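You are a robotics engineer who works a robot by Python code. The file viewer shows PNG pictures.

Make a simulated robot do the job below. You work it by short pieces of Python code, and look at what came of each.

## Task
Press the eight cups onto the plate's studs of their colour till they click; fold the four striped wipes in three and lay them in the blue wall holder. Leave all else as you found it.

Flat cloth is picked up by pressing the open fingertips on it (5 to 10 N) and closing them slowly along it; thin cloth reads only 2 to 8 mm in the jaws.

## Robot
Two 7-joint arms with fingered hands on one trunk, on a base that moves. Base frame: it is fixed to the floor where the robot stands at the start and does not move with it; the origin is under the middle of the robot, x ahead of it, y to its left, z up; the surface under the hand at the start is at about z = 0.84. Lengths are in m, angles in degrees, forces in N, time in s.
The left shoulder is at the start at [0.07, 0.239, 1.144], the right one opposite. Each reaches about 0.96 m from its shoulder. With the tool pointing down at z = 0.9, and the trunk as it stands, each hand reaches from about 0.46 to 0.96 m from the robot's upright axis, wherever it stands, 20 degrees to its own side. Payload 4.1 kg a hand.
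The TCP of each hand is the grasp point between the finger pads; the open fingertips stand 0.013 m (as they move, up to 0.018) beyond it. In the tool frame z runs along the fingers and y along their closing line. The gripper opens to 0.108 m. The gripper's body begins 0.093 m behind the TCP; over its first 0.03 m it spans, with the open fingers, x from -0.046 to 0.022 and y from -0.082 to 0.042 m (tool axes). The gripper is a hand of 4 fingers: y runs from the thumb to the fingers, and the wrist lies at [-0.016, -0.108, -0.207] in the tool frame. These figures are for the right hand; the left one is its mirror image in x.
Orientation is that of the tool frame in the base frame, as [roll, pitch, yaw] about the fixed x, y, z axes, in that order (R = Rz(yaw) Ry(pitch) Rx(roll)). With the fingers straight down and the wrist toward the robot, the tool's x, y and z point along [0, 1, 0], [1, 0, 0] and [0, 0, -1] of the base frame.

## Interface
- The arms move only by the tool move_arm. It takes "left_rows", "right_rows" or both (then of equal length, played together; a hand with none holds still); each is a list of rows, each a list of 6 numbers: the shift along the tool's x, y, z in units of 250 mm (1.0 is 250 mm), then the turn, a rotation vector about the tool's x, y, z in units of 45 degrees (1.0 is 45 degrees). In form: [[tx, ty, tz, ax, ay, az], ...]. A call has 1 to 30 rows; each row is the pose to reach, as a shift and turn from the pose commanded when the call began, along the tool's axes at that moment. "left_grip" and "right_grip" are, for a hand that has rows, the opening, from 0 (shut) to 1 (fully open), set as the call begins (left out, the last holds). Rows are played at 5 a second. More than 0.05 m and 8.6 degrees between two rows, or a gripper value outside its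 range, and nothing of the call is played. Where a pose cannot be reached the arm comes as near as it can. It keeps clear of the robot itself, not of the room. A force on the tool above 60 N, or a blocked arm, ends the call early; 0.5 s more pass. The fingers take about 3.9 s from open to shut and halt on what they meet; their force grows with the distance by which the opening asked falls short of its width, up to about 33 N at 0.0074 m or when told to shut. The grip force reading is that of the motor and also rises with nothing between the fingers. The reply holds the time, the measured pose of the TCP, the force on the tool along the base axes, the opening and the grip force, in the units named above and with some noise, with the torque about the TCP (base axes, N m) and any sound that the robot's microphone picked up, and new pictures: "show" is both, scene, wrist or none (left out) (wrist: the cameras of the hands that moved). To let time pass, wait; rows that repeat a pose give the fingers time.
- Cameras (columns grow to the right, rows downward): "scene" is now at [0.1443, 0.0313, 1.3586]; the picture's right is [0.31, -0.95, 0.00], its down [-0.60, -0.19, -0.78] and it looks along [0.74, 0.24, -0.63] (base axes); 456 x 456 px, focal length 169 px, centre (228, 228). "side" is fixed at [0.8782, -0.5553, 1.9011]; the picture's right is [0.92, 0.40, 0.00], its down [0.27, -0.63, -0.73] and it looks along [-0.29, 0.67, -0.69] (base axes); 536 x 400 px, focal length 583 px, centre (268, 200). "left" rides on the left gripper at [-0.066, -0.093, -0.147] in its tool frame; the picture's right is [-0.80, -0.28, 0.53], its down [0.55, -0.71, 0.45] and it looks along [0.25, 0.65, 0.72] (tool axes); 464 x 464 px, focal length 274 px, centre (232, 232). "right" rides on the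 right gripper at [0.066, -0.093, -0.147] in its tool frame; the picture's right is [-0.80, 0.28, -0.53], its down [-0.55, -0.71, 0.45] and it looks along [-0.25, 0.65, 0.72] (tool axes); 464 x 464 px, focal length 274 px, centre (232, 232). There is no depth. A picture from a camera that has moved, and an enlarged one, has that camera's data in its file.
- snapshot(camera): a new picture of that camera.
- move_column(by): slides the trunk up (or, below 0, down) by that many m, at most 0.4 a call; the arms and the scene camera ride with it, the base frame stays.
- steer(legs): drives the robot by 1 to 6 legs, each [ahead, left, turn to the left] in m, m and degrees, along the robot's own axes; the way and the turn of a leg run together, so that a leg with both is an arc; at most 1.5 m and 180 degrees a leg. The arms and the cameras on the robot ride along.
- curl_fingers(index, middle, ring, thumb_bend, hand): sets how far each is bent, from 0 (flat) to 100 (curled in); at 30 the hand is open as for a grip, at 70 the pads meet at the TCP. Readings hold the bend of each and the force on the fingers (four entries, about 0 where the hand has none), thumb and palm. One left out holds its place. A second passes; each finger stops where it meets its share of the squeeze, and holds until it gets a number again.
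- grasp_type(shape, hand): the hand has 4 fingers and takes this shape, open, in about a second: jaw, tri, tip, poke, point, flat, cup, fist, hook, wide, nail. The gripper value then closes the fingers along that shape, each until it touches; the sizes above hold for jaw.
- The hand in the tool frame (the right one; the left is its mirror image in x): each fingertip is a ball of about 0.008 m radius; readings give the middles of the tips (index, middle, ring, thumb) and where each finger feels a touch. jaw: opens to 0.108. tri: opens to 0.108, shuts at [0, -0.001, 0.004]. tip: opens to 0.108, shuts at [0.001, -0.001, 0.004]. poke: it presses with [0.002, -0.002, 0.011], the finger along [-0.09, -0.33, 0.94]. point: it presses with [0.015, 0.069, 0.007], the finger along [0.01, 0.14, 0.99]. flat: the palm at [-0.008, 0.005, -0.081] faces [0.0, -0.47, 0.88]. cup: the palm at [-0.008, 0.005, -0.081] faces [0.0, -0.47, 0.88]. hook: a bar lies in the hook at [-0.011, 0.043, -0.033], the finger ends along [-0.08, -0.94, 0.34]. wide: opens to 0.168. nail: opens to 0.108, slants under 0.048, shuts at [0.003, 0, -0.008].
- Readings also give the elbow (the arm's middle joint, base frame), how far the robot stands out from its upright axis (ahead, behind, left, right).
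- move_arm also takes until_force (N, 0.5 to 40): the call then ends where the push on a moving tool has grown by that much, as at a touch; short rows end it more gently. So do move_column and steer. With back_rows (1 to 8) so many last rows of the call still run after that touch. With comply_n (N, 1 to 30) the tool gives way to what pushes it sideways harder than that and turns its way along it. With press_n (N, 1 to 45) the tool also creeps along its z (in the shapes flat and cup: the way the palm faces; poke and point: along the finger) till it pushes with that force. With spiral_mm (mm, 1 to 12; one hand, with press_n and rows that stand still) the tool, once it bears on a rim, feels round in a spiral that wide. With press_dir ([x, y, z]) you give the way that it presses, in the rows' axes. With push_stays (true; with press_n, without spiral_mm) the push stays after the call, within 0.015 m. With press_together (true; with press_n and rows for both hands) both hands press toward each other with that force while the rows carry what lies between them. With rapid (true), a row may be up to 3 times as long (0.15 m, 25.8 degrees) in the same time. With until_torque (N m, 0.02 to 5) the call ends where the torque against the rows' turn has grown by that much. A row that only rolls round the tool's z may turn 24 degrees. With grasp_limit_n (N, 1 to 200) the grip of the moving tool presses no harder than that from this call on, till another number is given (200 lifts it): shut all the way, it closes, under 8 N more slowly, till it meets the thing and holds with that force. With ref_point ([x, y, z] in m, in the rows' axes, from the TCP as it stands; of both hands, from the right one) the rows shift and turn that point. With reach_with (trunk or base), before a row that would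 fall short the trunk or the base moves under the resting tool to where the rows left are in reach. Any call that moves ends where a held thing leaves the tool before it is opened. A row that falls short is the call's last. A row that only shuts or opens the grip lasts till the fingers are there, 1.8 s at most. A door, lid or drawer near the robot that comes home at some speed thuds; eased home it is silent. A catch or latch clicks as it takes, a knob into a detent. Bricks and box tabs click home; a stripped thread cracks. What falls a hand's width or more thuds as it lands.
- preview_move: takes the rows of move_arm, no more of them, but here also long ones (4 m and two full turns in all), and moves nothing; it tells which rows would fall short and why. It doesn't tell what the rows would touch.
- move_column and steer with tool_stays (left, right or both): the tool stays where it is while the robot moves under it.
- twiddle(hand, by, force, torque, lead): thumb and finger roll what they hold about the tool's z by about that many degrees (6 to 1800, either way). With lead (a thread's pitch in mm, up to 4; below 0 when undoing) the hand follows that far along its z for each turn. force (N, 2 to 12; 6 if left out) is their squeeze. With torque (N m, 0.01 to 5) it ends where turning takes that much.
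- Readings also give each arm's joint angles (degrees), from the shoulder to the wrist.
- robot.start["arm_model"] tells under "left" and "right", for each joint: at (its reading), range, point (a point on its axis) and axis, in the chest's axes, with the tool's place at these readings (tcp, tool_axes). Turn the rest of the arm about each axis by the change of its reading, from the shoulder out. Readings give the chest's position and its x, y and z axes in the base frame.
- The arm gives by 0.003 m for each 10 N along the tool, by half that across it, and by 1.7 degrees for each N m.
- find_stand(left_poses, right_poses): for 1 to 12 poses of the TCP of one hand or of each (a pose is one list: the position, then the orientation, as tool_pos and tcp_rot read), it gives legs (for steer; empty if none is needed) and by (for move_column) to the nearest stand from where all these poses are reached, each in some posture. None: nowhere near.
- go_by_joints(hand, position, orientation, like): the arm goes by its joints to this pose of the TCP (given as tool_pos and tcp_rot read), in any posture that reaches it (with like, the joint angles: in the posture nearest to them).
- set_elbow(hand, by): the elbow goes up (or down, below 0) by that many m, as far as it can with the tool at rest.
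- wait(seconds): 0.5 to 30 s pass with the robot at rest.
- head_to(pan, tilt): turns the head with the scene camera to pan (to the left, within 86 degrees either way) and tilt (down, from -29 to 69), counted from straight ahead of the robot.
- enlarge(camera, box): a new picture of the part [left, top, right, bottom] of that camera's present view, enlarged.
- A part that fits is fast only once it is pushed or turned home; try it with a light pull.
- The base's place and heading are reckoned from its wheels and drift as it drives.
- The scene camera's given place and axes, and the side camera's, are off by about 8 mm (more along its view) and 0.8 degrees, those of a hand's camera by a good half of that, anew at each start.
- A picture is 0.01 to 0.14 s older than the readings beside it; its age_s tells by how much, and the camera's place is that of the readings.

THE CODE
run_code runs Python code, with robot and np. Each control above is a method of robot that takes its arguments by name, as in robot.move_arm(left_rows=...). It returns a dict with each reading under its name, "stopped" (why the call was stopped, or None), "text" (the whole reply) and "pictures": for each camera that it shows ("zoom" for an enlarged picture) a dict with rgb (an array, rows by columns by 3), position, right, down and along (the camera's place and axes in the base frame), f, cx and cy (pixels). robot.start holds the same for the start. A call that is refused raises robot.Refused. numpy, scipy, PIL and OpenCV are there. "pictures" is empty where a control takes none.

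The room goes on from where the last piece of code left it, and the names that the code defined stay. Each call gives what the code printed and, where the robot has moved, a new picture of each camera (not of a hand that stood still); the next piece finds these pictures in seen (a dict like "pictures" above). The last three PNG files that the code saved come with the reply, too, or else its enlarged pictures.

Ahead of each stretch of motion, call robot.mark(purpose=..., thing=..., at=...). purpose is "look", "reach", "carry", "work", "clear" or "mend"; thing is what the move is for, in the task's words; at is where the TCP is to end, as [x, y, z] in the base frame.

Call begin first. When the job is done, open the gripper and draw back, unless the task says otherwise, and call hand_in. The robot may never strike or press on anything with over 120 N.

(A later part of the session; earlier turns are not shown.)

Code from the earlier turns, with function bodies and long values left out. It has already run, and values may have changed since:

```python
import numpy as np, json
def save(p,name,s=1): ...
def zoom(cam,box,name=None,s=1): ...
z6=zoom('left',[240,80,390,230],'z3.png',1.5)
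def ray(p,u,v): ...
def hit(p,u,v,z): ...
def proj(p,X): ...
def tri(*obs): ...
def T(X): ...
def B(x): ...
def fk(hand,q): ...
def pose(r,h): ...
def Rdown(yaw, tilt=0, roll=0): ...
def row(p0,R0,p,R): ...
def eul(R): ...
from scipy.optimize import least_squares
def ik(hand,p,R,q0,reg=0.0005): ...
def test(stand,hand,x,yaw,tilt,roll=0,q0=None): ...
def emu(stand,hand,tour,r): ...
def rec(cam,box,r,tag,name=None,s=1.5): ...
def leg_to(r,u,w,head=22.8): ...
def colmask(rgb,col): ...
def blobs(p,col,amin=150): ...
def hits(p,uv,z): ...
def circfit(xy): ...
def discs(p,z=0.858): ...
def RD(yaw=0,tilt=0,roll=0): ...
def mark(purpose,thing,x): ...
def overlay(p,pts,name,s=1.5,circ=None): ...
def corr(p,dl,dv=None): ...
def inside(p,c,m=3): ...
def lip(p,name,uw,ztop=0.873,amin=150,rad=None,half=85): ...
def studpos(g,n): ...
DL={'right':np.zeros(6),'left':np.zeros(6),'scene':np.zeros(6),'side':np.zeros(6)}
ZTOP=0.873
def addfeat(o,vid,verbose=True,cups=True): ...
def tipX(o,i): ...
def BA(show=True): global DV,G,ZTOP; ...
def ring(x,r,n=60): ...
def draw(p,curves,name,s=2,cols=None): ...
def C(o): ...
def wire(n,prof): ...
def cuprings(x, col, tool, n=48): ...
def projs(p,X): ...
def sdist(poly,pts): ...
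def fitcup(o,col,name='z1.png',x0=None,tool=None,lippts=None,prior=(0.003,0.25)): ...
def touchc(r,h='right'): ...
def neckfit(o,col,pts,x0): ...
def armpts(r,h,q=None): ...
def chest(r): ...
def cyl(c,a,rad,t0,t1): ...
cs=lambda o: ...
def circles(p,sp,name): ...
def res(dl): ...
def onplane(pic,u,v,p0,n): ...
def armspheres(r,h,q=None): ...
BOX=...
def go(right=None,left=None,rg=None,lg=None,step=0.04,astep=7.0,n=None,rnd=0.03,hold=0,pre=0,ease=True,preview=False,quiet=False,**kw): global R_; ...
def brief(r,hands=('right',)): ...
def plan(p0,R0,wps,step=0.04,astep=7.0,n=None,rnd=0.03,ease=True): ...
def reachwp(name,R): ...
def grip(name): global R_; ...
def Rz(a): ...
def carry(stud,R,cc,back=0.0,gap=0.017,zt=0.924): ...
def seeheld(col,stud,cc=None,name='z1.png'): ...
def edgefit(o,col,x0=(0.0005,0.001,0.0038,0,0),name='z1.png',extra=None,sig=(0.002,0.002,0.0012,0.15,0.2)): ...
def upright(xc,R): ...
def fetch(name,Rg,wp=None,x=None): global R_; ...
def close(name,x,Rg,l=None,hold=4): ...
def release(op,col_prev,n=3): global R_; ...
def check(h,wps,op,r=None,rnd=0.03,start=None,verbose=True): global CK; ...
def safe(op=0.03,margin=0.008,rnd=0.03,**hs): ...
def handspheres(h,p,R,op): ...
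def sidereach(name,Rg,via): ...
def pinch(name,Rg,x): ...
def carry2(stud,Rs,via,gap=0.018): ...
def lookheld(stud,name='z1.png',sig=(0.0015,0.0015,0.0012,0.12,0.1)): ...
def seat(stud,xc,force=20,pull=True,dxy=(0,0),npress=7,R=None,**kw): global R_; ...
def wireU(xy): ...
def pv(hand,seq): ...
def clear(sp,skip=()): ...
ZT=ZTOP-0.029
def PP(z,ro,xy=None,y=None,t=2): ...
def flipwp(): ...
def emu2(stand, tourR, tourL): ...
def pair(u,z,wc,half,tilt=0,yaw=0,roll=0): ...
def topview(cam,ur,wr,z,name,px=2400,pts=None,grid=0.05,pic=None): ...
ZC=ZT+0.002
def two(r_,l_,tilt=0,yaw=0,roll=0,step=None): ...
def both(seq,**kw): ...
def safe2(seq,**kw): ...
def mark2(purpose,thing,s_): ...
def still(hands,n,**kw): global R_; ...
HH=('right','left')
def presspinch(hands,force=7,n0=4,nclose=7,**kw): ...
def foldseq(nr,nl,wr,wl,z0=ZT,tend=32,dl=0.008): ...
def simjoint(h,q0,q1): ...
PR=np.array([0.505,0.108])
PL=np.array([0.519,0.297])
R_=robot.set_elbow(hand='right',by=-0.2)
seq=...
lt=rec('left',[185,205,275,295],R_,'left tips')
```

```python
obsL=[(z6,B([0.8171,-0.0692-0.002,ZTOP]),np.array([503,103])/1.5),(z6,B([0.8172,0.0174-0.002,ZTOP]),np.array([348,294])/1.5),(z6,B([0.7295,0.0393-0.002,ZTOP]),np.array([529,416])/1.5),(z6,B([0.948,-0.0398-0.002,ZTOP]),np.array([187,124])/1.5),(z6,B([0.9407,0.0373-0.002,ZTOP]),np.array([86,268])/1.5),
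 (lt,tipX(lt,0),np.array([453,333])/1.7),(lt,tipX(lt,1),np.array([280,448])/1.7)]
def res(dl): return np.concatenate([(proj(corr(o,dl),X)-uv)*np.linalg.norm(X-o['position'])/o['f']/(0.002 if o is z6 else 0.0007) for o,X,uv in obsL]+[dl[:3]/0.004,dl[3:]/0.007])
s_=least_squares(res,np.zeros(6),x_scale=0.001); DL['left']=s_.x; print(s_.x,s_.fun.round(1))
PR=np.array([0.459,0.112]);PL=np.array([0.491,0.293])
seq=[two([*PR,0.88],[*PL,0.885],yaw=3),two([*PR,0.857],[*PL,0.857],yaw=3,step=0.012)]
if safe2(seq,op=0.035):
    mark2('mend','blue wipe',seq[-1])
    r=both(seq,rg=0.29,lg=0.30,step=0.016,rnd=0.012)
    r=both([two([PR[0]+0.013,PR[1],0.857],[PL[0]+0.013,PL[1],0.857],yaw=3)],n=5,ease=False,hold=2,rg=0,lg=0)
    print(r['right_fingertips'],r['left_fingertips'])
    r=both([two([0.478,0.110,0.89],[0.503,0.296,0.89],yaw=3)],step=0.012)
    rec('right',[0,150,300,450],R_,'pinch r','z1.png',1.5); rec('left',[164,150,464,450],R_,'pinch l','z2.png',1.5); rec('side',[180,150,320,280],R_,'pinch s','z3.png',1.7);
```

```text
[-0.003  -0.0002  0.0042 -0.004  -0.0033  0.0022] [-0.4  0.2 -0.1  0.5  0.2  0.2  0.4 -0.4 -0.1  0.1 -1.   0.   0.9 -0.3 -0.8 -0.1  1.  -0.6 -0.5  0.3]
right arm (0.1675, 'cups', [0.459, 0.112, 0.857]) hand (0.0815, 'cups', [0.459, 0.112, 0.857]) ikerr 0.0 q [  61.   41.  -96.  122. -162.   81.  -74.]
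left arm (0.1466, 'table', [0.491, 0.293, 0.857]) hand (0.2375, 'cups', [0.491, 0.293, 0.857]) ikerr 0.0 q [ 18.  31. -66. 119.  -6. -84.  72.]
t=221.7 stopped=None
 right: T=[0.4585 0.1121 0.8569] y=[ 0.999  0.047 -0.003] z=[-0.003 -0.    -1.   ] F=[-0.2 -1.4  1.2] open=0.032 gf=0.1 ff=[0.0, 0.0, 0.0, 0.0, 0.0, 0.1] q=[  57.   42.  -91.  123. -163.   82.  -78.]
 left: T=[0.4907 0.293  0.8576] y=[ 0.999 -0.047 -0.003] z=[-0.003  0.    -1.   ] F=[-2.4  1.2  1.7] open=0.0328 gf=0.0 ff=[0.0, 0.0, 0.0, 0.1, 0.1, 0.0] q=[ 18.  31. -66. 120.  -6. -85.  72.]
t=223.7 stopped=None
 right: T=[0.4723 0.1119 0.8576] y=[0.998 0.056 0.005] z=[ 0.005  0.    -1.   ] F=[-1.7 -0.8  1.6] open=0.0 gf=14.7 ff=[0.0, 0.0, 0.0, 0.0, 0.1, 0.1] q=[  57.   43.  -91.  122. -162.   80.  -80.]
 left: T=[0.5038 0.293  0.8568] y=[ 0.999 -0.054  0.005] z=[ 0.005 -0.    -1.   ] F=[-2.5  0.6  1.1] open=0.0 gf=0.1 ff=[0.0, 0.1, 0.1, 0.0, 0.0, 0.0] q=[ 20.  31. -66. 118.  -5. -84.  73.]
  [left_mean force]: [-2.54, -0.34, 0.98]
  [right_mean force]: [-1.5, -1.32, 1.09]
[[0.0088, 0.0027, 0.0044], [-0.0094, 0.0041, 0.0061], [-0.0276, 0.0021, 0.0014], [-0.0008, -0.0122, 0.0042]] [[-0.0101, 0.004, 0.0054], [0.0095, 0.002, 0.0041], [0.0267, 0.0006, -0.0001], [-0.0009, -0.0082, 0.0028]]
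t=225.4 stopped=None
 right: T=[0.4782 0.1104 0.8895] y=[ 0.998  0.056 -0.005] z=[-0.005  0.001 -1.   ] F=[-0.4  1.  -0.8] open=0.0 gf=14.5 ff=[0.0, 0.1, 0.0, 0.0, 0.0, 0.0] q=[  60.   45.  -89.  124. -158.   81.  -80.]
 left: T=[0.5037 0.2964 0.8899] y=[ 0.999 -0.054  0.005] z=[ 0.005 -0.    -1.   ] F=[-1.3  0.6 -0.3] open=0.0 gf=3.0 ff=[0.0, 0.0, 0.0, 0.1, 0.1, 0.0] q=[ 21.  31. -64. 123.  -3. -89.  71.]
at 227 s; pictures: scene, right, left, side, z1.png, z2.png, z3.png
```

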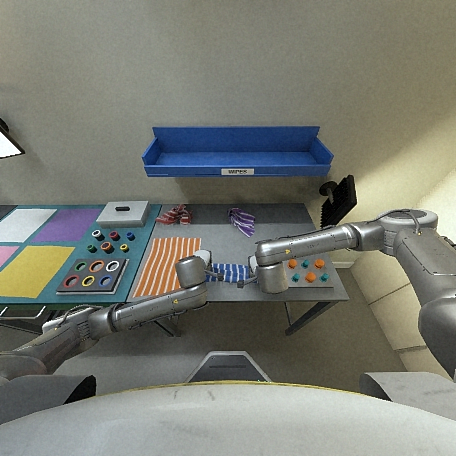

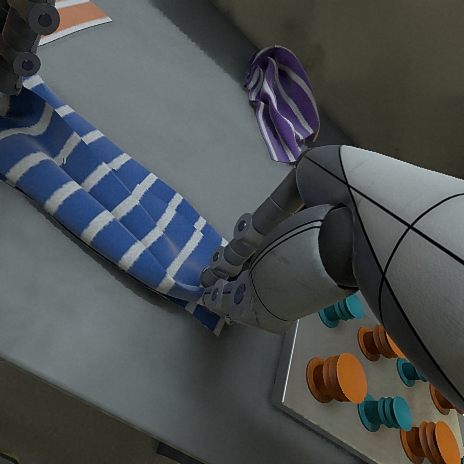

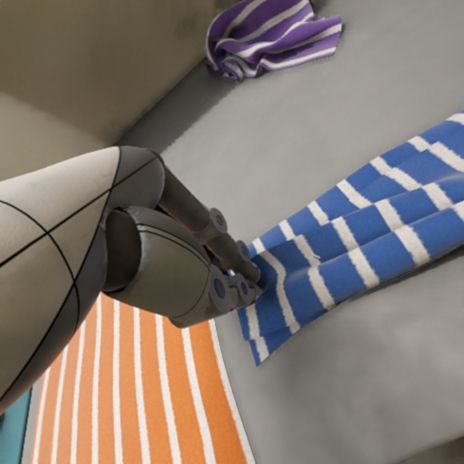

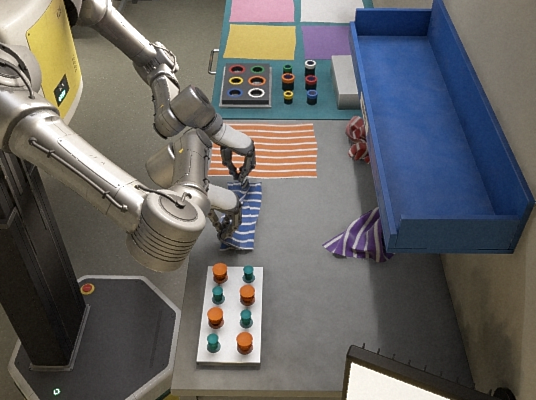

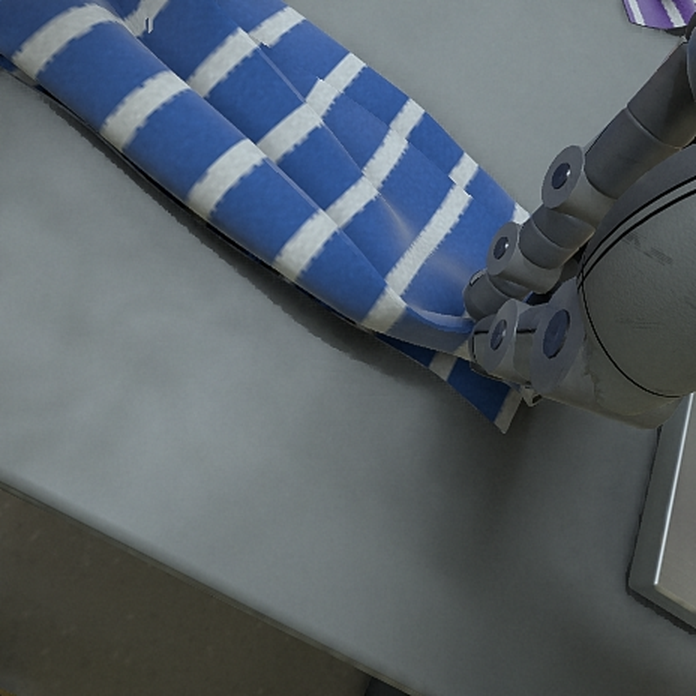

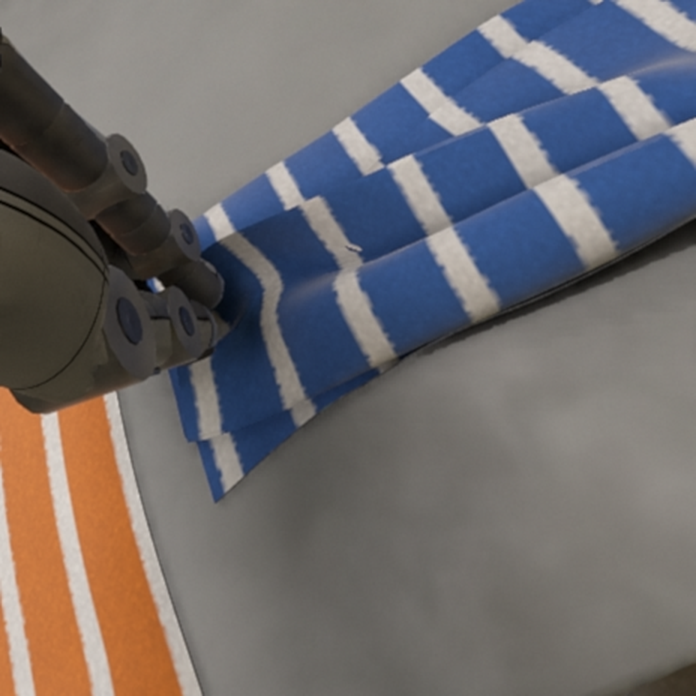

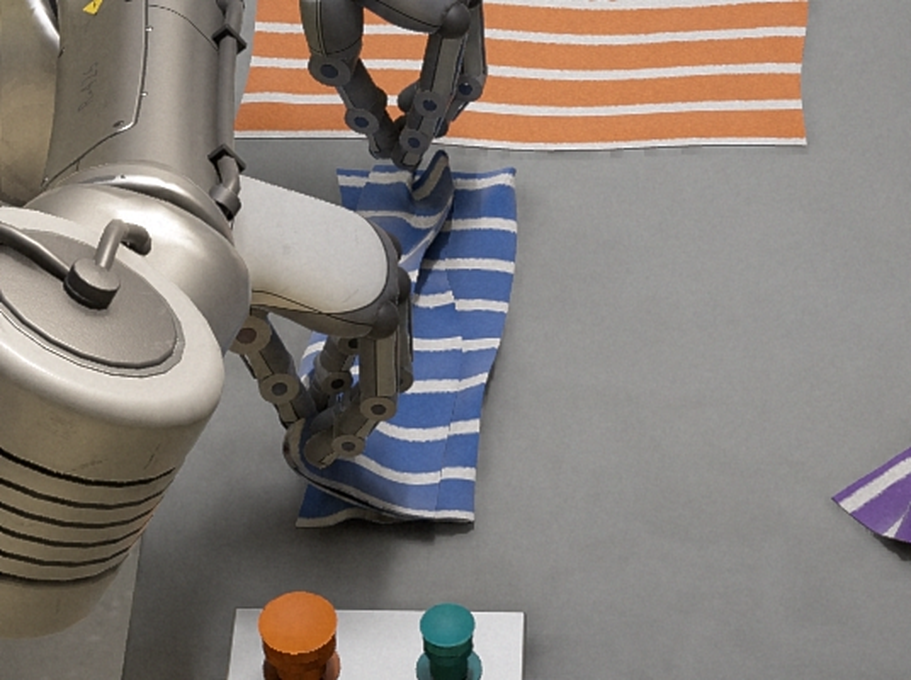

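```python
la=rec('left',[215,215,365,375],R_,'l end','z1.png',2)
ra=rec('right',[0,60,130,220],R_,'r sees l end','z2.png',2)
sa=rec('side',[220,168,280,213],R_,'s end','z3.png',1.8)
```

```text
at 230 s; pictures: z1.png, z2.png, z3.png
```

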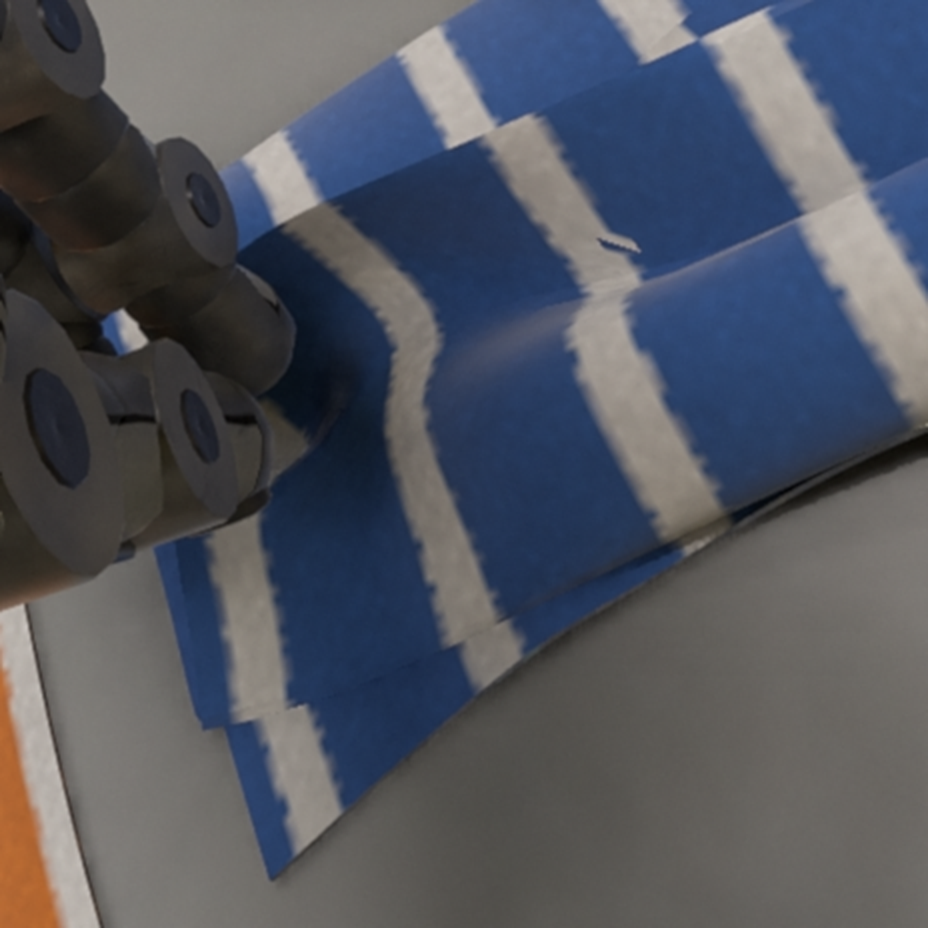

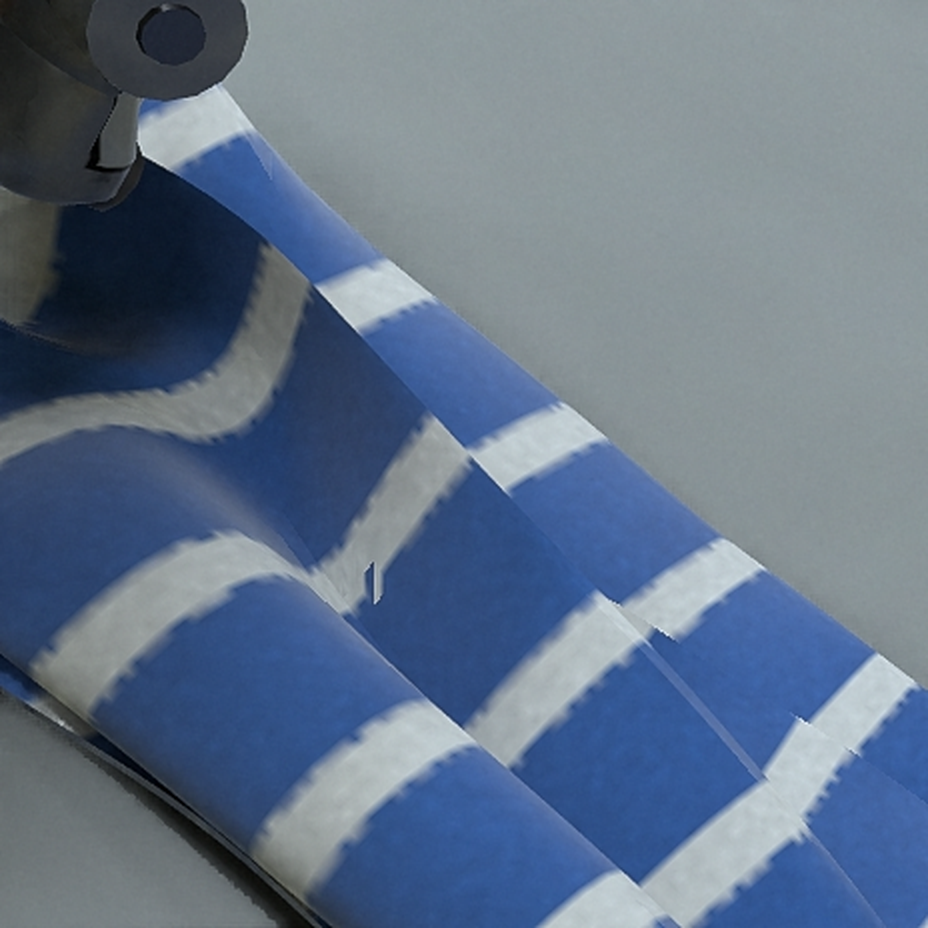

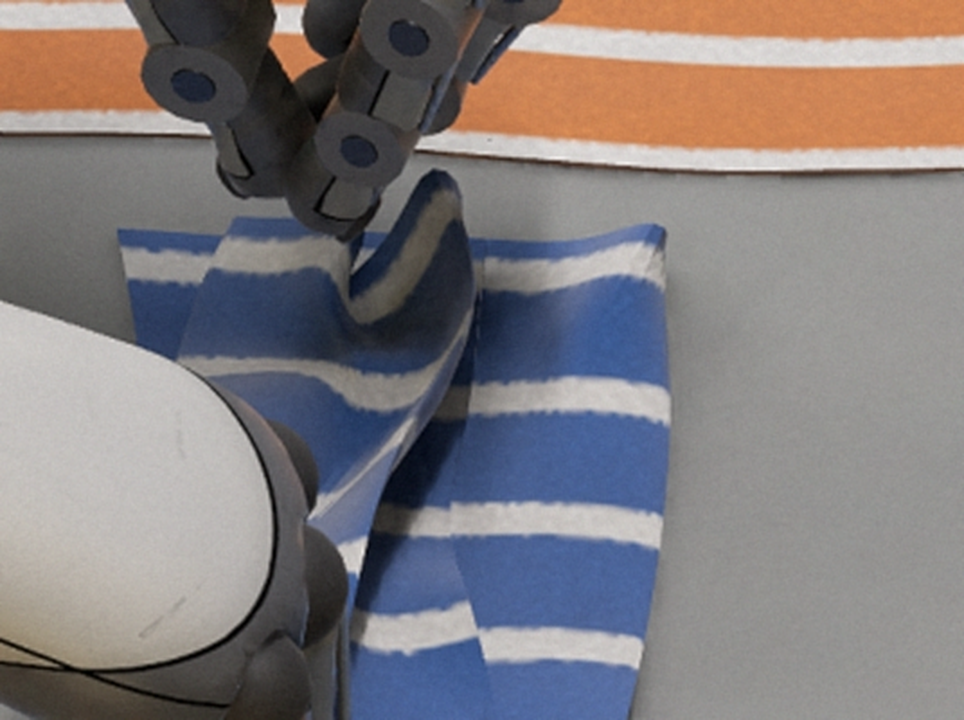

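```python
pc=T(hit(C(la),470/2,637/2,ZT+0.005)); print('crease at 2nd stripe',pc, 'edge',T(hit(C(la),203/2,728/2,ZT+0.005)))
PL=np.array([pc[0]+0.003+0.018,0.290]); Rl=RD(-3,4)
mark('mend','blue wipe',[*PL,0.857])
r=go(left=[(B([PL[0]-0.008,PL[1],0.878]),Rl),(B([PL[0]-0.007,PL[1],0.862]),Rl),(B([*PL,0.857]),Rl)],lg=0.2,step=0.01,rnd=0.004)
r=still(('left',),3,press_n=4)
if r['left_ft_force'][2]<2.8: r=still(('left',),2,press_n=4)
rows=[[0,0.010*min(1,(i+1)/4)/0.25,0,0,0,0] for i in range(6)]
R_=robot.move_arm(left_rows=rows,left_grip=0,press_n=4); brief(R_,('left',)); print(R_['left_fingertips'])
rec('left',[164,150,464,450],R_,'pinch l','z2.png',1.5); rec('side',[210,160,290,220],R_,'pinch s','z3.png',1.7);
```

```text
crease at 2nd stripe [0.4802 0.2871 0.8471] edge [0.4884 0.3244 0.8471]
t=231.2 stopped=None
 left: T=[0.5013 0.2897 0.8568] y=[ 0.997 -0.054  0.063] z=[ 0.063  0.    -0.998] F=[-1.2 -1.   0.3] open=0.0228 gf=0.0 ff=[0.0, 0.0, 0.0, 0.0, 0.1, 0.0] q=[ 19.  31. -67. 118. -11. -83.  74.]
t=232.4 stopped=None
 left: T=[0.5015 0.2898 0.8546] y=[ 0.996 -0.056  0.065] z=[ 0.065 -0.    -0.998] F=[-0.9 -1.3  3.2] open=0.0224 gf=0.1 ff=[0.0, 0.0, 0.1, 0.0, 0.0, 0.0] q=[ 18.  31. -67. 118. -11. -82.  74.]
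  [left_mean force]: [-0.27, -1.35, 1.61]
t=234.4 stopped=None
 left: T=[0.5108 0.2893 0.8562] y=[ 0.996 -0.056  0.063] z=[ 0.063 -0.002 -0.998] F=[-1.9 -0.8  3. ] open=0.0 gf=14.5 ff=[0.0, 0.0, 0.0, 0.0, 0.1, 0.1] q=[ 19.  30. -66. 117. -10. -82.  73.]
  [left_mean force]: [-1.54, -1.49, 4.46]
[[-0.0073, 0.0001, 0.0041], [0.0098, 0.0038, 0.0039], [0.0272, 0.0011, -0.0004], [-0.0017, -0.0088, 0.0029]]
at 234 s; pictures: scene, left, side, z2.png, z3.png
```

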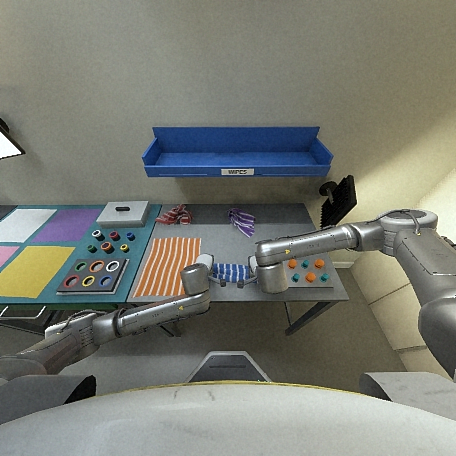

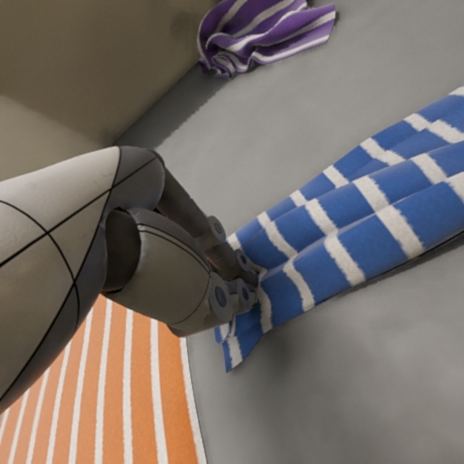

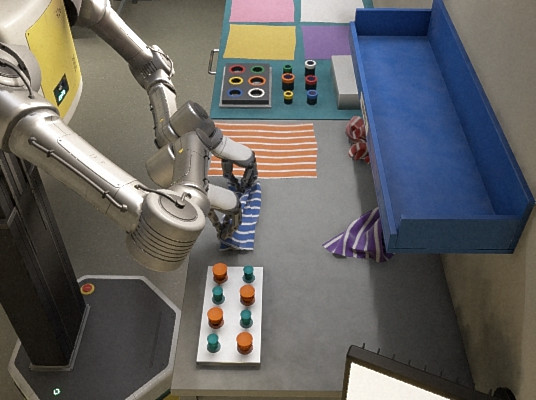

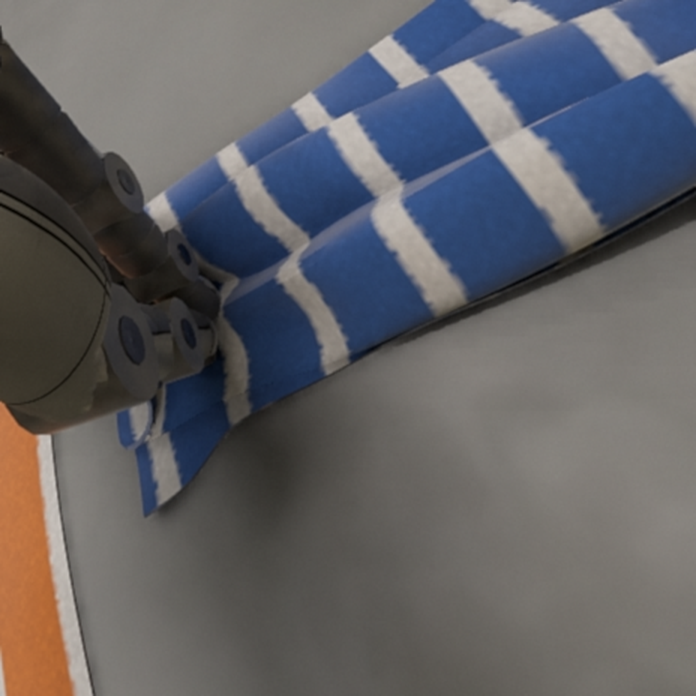

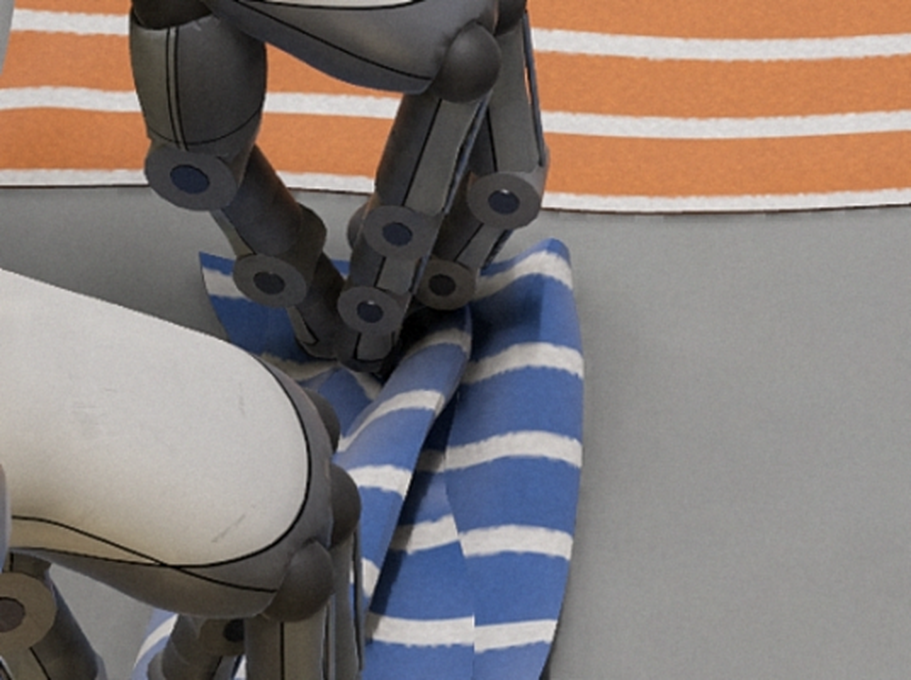

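```python
print(brief(R_,['right','left']))
print(list(R_.keys()))
print(BOX)
```

```text
t=234.4 stopped=None
 right: T=[0.4781 0.1105 0.8893] y=[ 0.998  0.056 -0.005] z=[-0.005  0.001 -1.   ] F=[ 0.4  0.5 -0.5] open=0.0 gf=15.4 ff=[0.1, 0.0, 0.0, 0.0, 0.0, 0.0] q=[  60.   45.  -89.  124. -158.   81.  -80.]
 left: T=[0.5108 0.2893 0.8562] y=[ 0.996 -0.056  0.063] z=[ 0.063 -0.002 -0.998] F=[-1.9 -0.8  3. ] open=0.0 gf=14.5 ff=[0.0, 0.0, 0.0, 0.0, 0.1, 0.1] q=[ 19.  30. -66. 117. -10. -82.  73.]
  [left_mean force]: [-1.54, -1.49, 4.46]
  [right_mean force]: [0.07, 1.01, -0.48]
None
['stopped', 'text', 'time_s', 'left_tool_pos', 'left_tcp_rot', 'left_ft_force', 'left_mean force', 'left_moment', 'left_opening', 'left_grip_force', 'left_shape', 'left_bend', 'left_finger forces', 'left_fingertips', 'left_joint angles', 'left_elbow', 'right_tool_pos', 'right_tcp_rot', 'right_ft_force', 'right_mean force', 'right_moment', 'right_opening', 'right_grip_force', 'right_shape', 'right_bend', 'right_finger forces', 'right_fingertips', 'right_joint angles', 'right_elbow', "left joints allow a turn about the tool's z of", 'trunk travel left (down, up)', 'robot x, y, heading', 'stands out', 'chest position', 'chest axes', 'head pan, tilt', 'pictures']
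{'holder floor': ([0.787, -0.201, 1.159], [1.0, 0.56, 1.171]), 'holder lip': ([0.787, -0.201, 1.16], [0.796, 0.56, 1.207]), 'holder R': ([0.787, -0.201, 1.16], [1.0, -0.191, 1.242]), 'holder L': ([0.787, 0.54, 1.16], [1.0, 0.56, 1.242]), 'holder back': ([0.988, -0.201, 1.16], [1.0, 0.56, 1.282]), 'wall': ([0.995, -2, 0], [2, 2, 3]), 'lamp': ([0.71, -0.46, 0.8], [1.0, -0.285, 1.12]), 'table': ([0.4, -0.282, 0.8], [1.0, 1.6, 0.843]), 'box': ([0.79, 0.655, 0.84], [0.96, 0.9, 0.93]), 'tools': ([0.42, 0.66, 0.84], [0.73, 0.91, 0.895]), 'cups': ([0.458, -0.216, 0.84], [0.562, 0.004, 0.891])}
at 234 s; pictures: none, as the robot has not moved
```

```python
from PIL import Image
def snap(cam,name=None,s=2):
    r=robot.snapshot(camera=cam); p=r['pictures'][cam]
    if name:
        im=Image.fromarray(np.asarray(p['rgb']).astype(np.uint8)); im=im.resize((int(im.width*s),int(im.height*s)),Image.LANCZOS); im.save(name)
    return p
a=snap('side','z1.png',2); b=snap('scene','z2.png',2); c=snap('left','z3.png',2)
```

```text
at 234 s; pictures: z1.png, z2.png, z3.png
```

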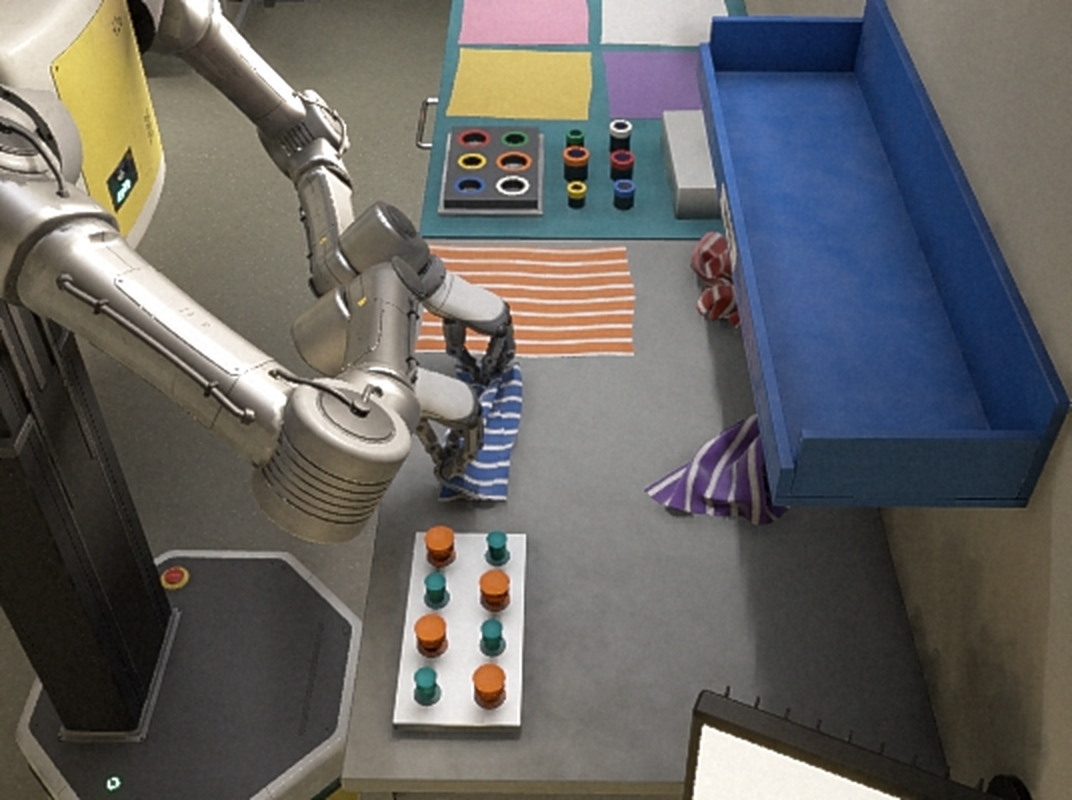

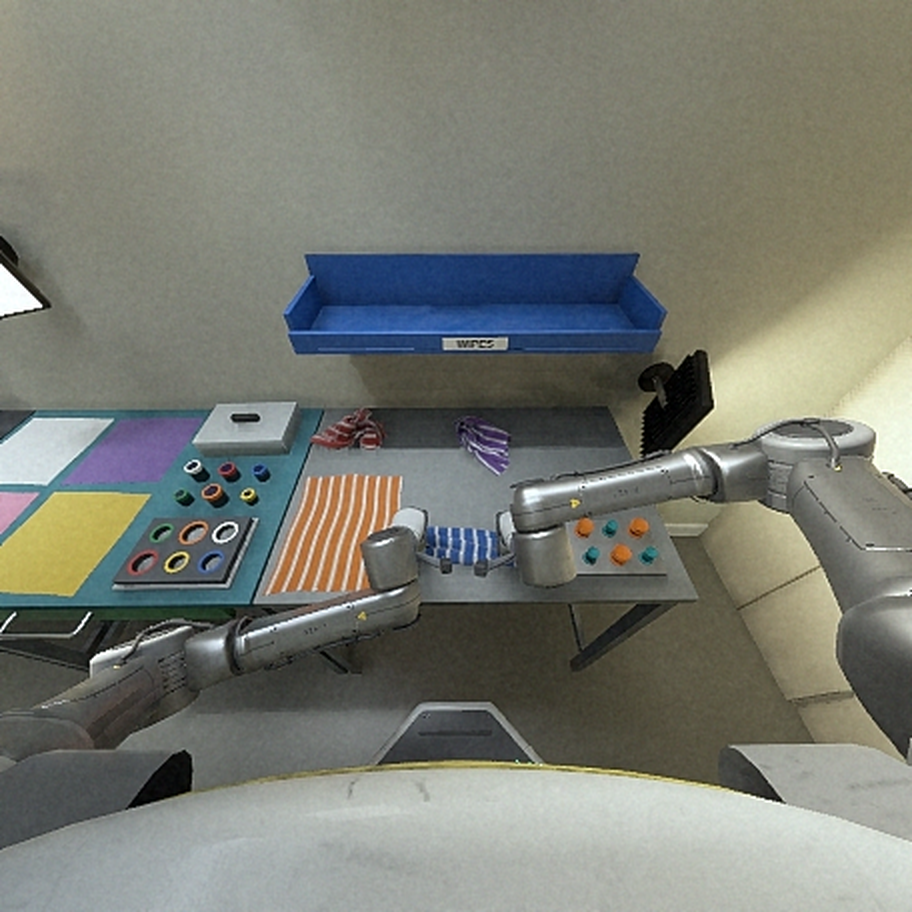

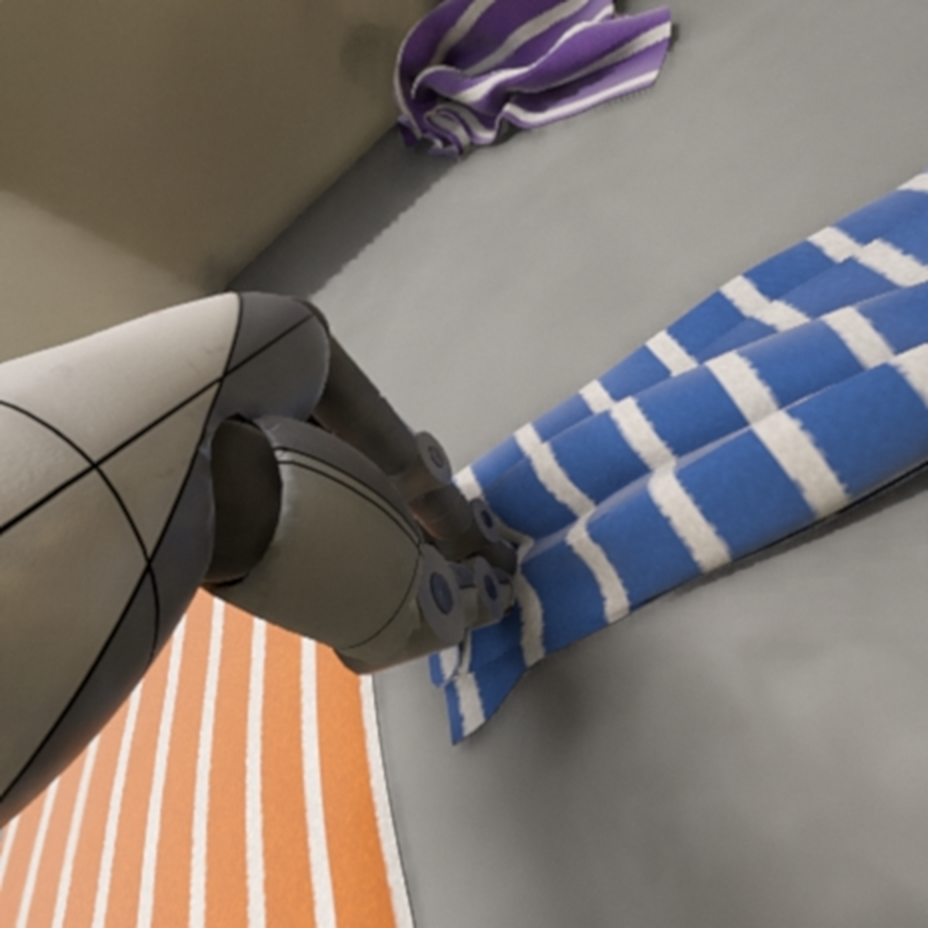

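```python
seq=[two([0.495,0.111,0.925],[0.507,0.289,0.915],tilt=4,yaw=2),two([0.51,0.111,0.96],[0.51,0.289,0.96],tilt=6,yaw=0)]
if safe2(seq,op=0.0):
    mark2('carry','blue striped wipe',seq[-1])
    both(seq,step=0.025)
    a=rec('side',[170,130,330,290],R_,'l1','z1.png',2); b=snap('right','z2.png',2); c=snap('left','z3.png',2)
```

```text
right arm (0.1966, 'cups', [0.486, 0.111, 0.907]) hand (0.0965, 'cups', [0.486, 0.111, 0.907]) ikerr 0.0 q [  66.   46.  -84.  128. -155.   88.  -79.]
left arm (0.1397, 'tools', [0.51, 0.289, 0.96]) hand (0.2368, 'cups', [0.51, 0.289, 0.873]) ikerr 0.0 q [ 24.  29. -62. 129.  -7. -98.  71.]
t=236.9 stopped=None
 right: T=[0.5095 0.1116 0.9607] y=[ 0.995 -0.001  0.105] z=[ 0.105 -0.007 -0.994] F=[ 0.5 -1.2 -1.6] open=0.0 gf=15.1 ff=[0.1, 0.0, 0.1, 0.0, 0.0, 0.0] q=[  66.   46.  -84.  129. -155.   89.  -79.]
 left: T=[0.5098 0.2892 0.9588] y=[0.995 0.002 0.103] z=[ 0.103  0.    -0.995] F=[-1.8 -0.4  1.3] open=0.0 gf=14.4 ff=[0.0, 0.0, 0.1, 0.1, 0.1, 0.0] q=[ 24.  28. -62. 130.  -7. -99.  71.]
at 238 s; pictures: scene, right, left, side, z1.png, z2.png, z3.png
```

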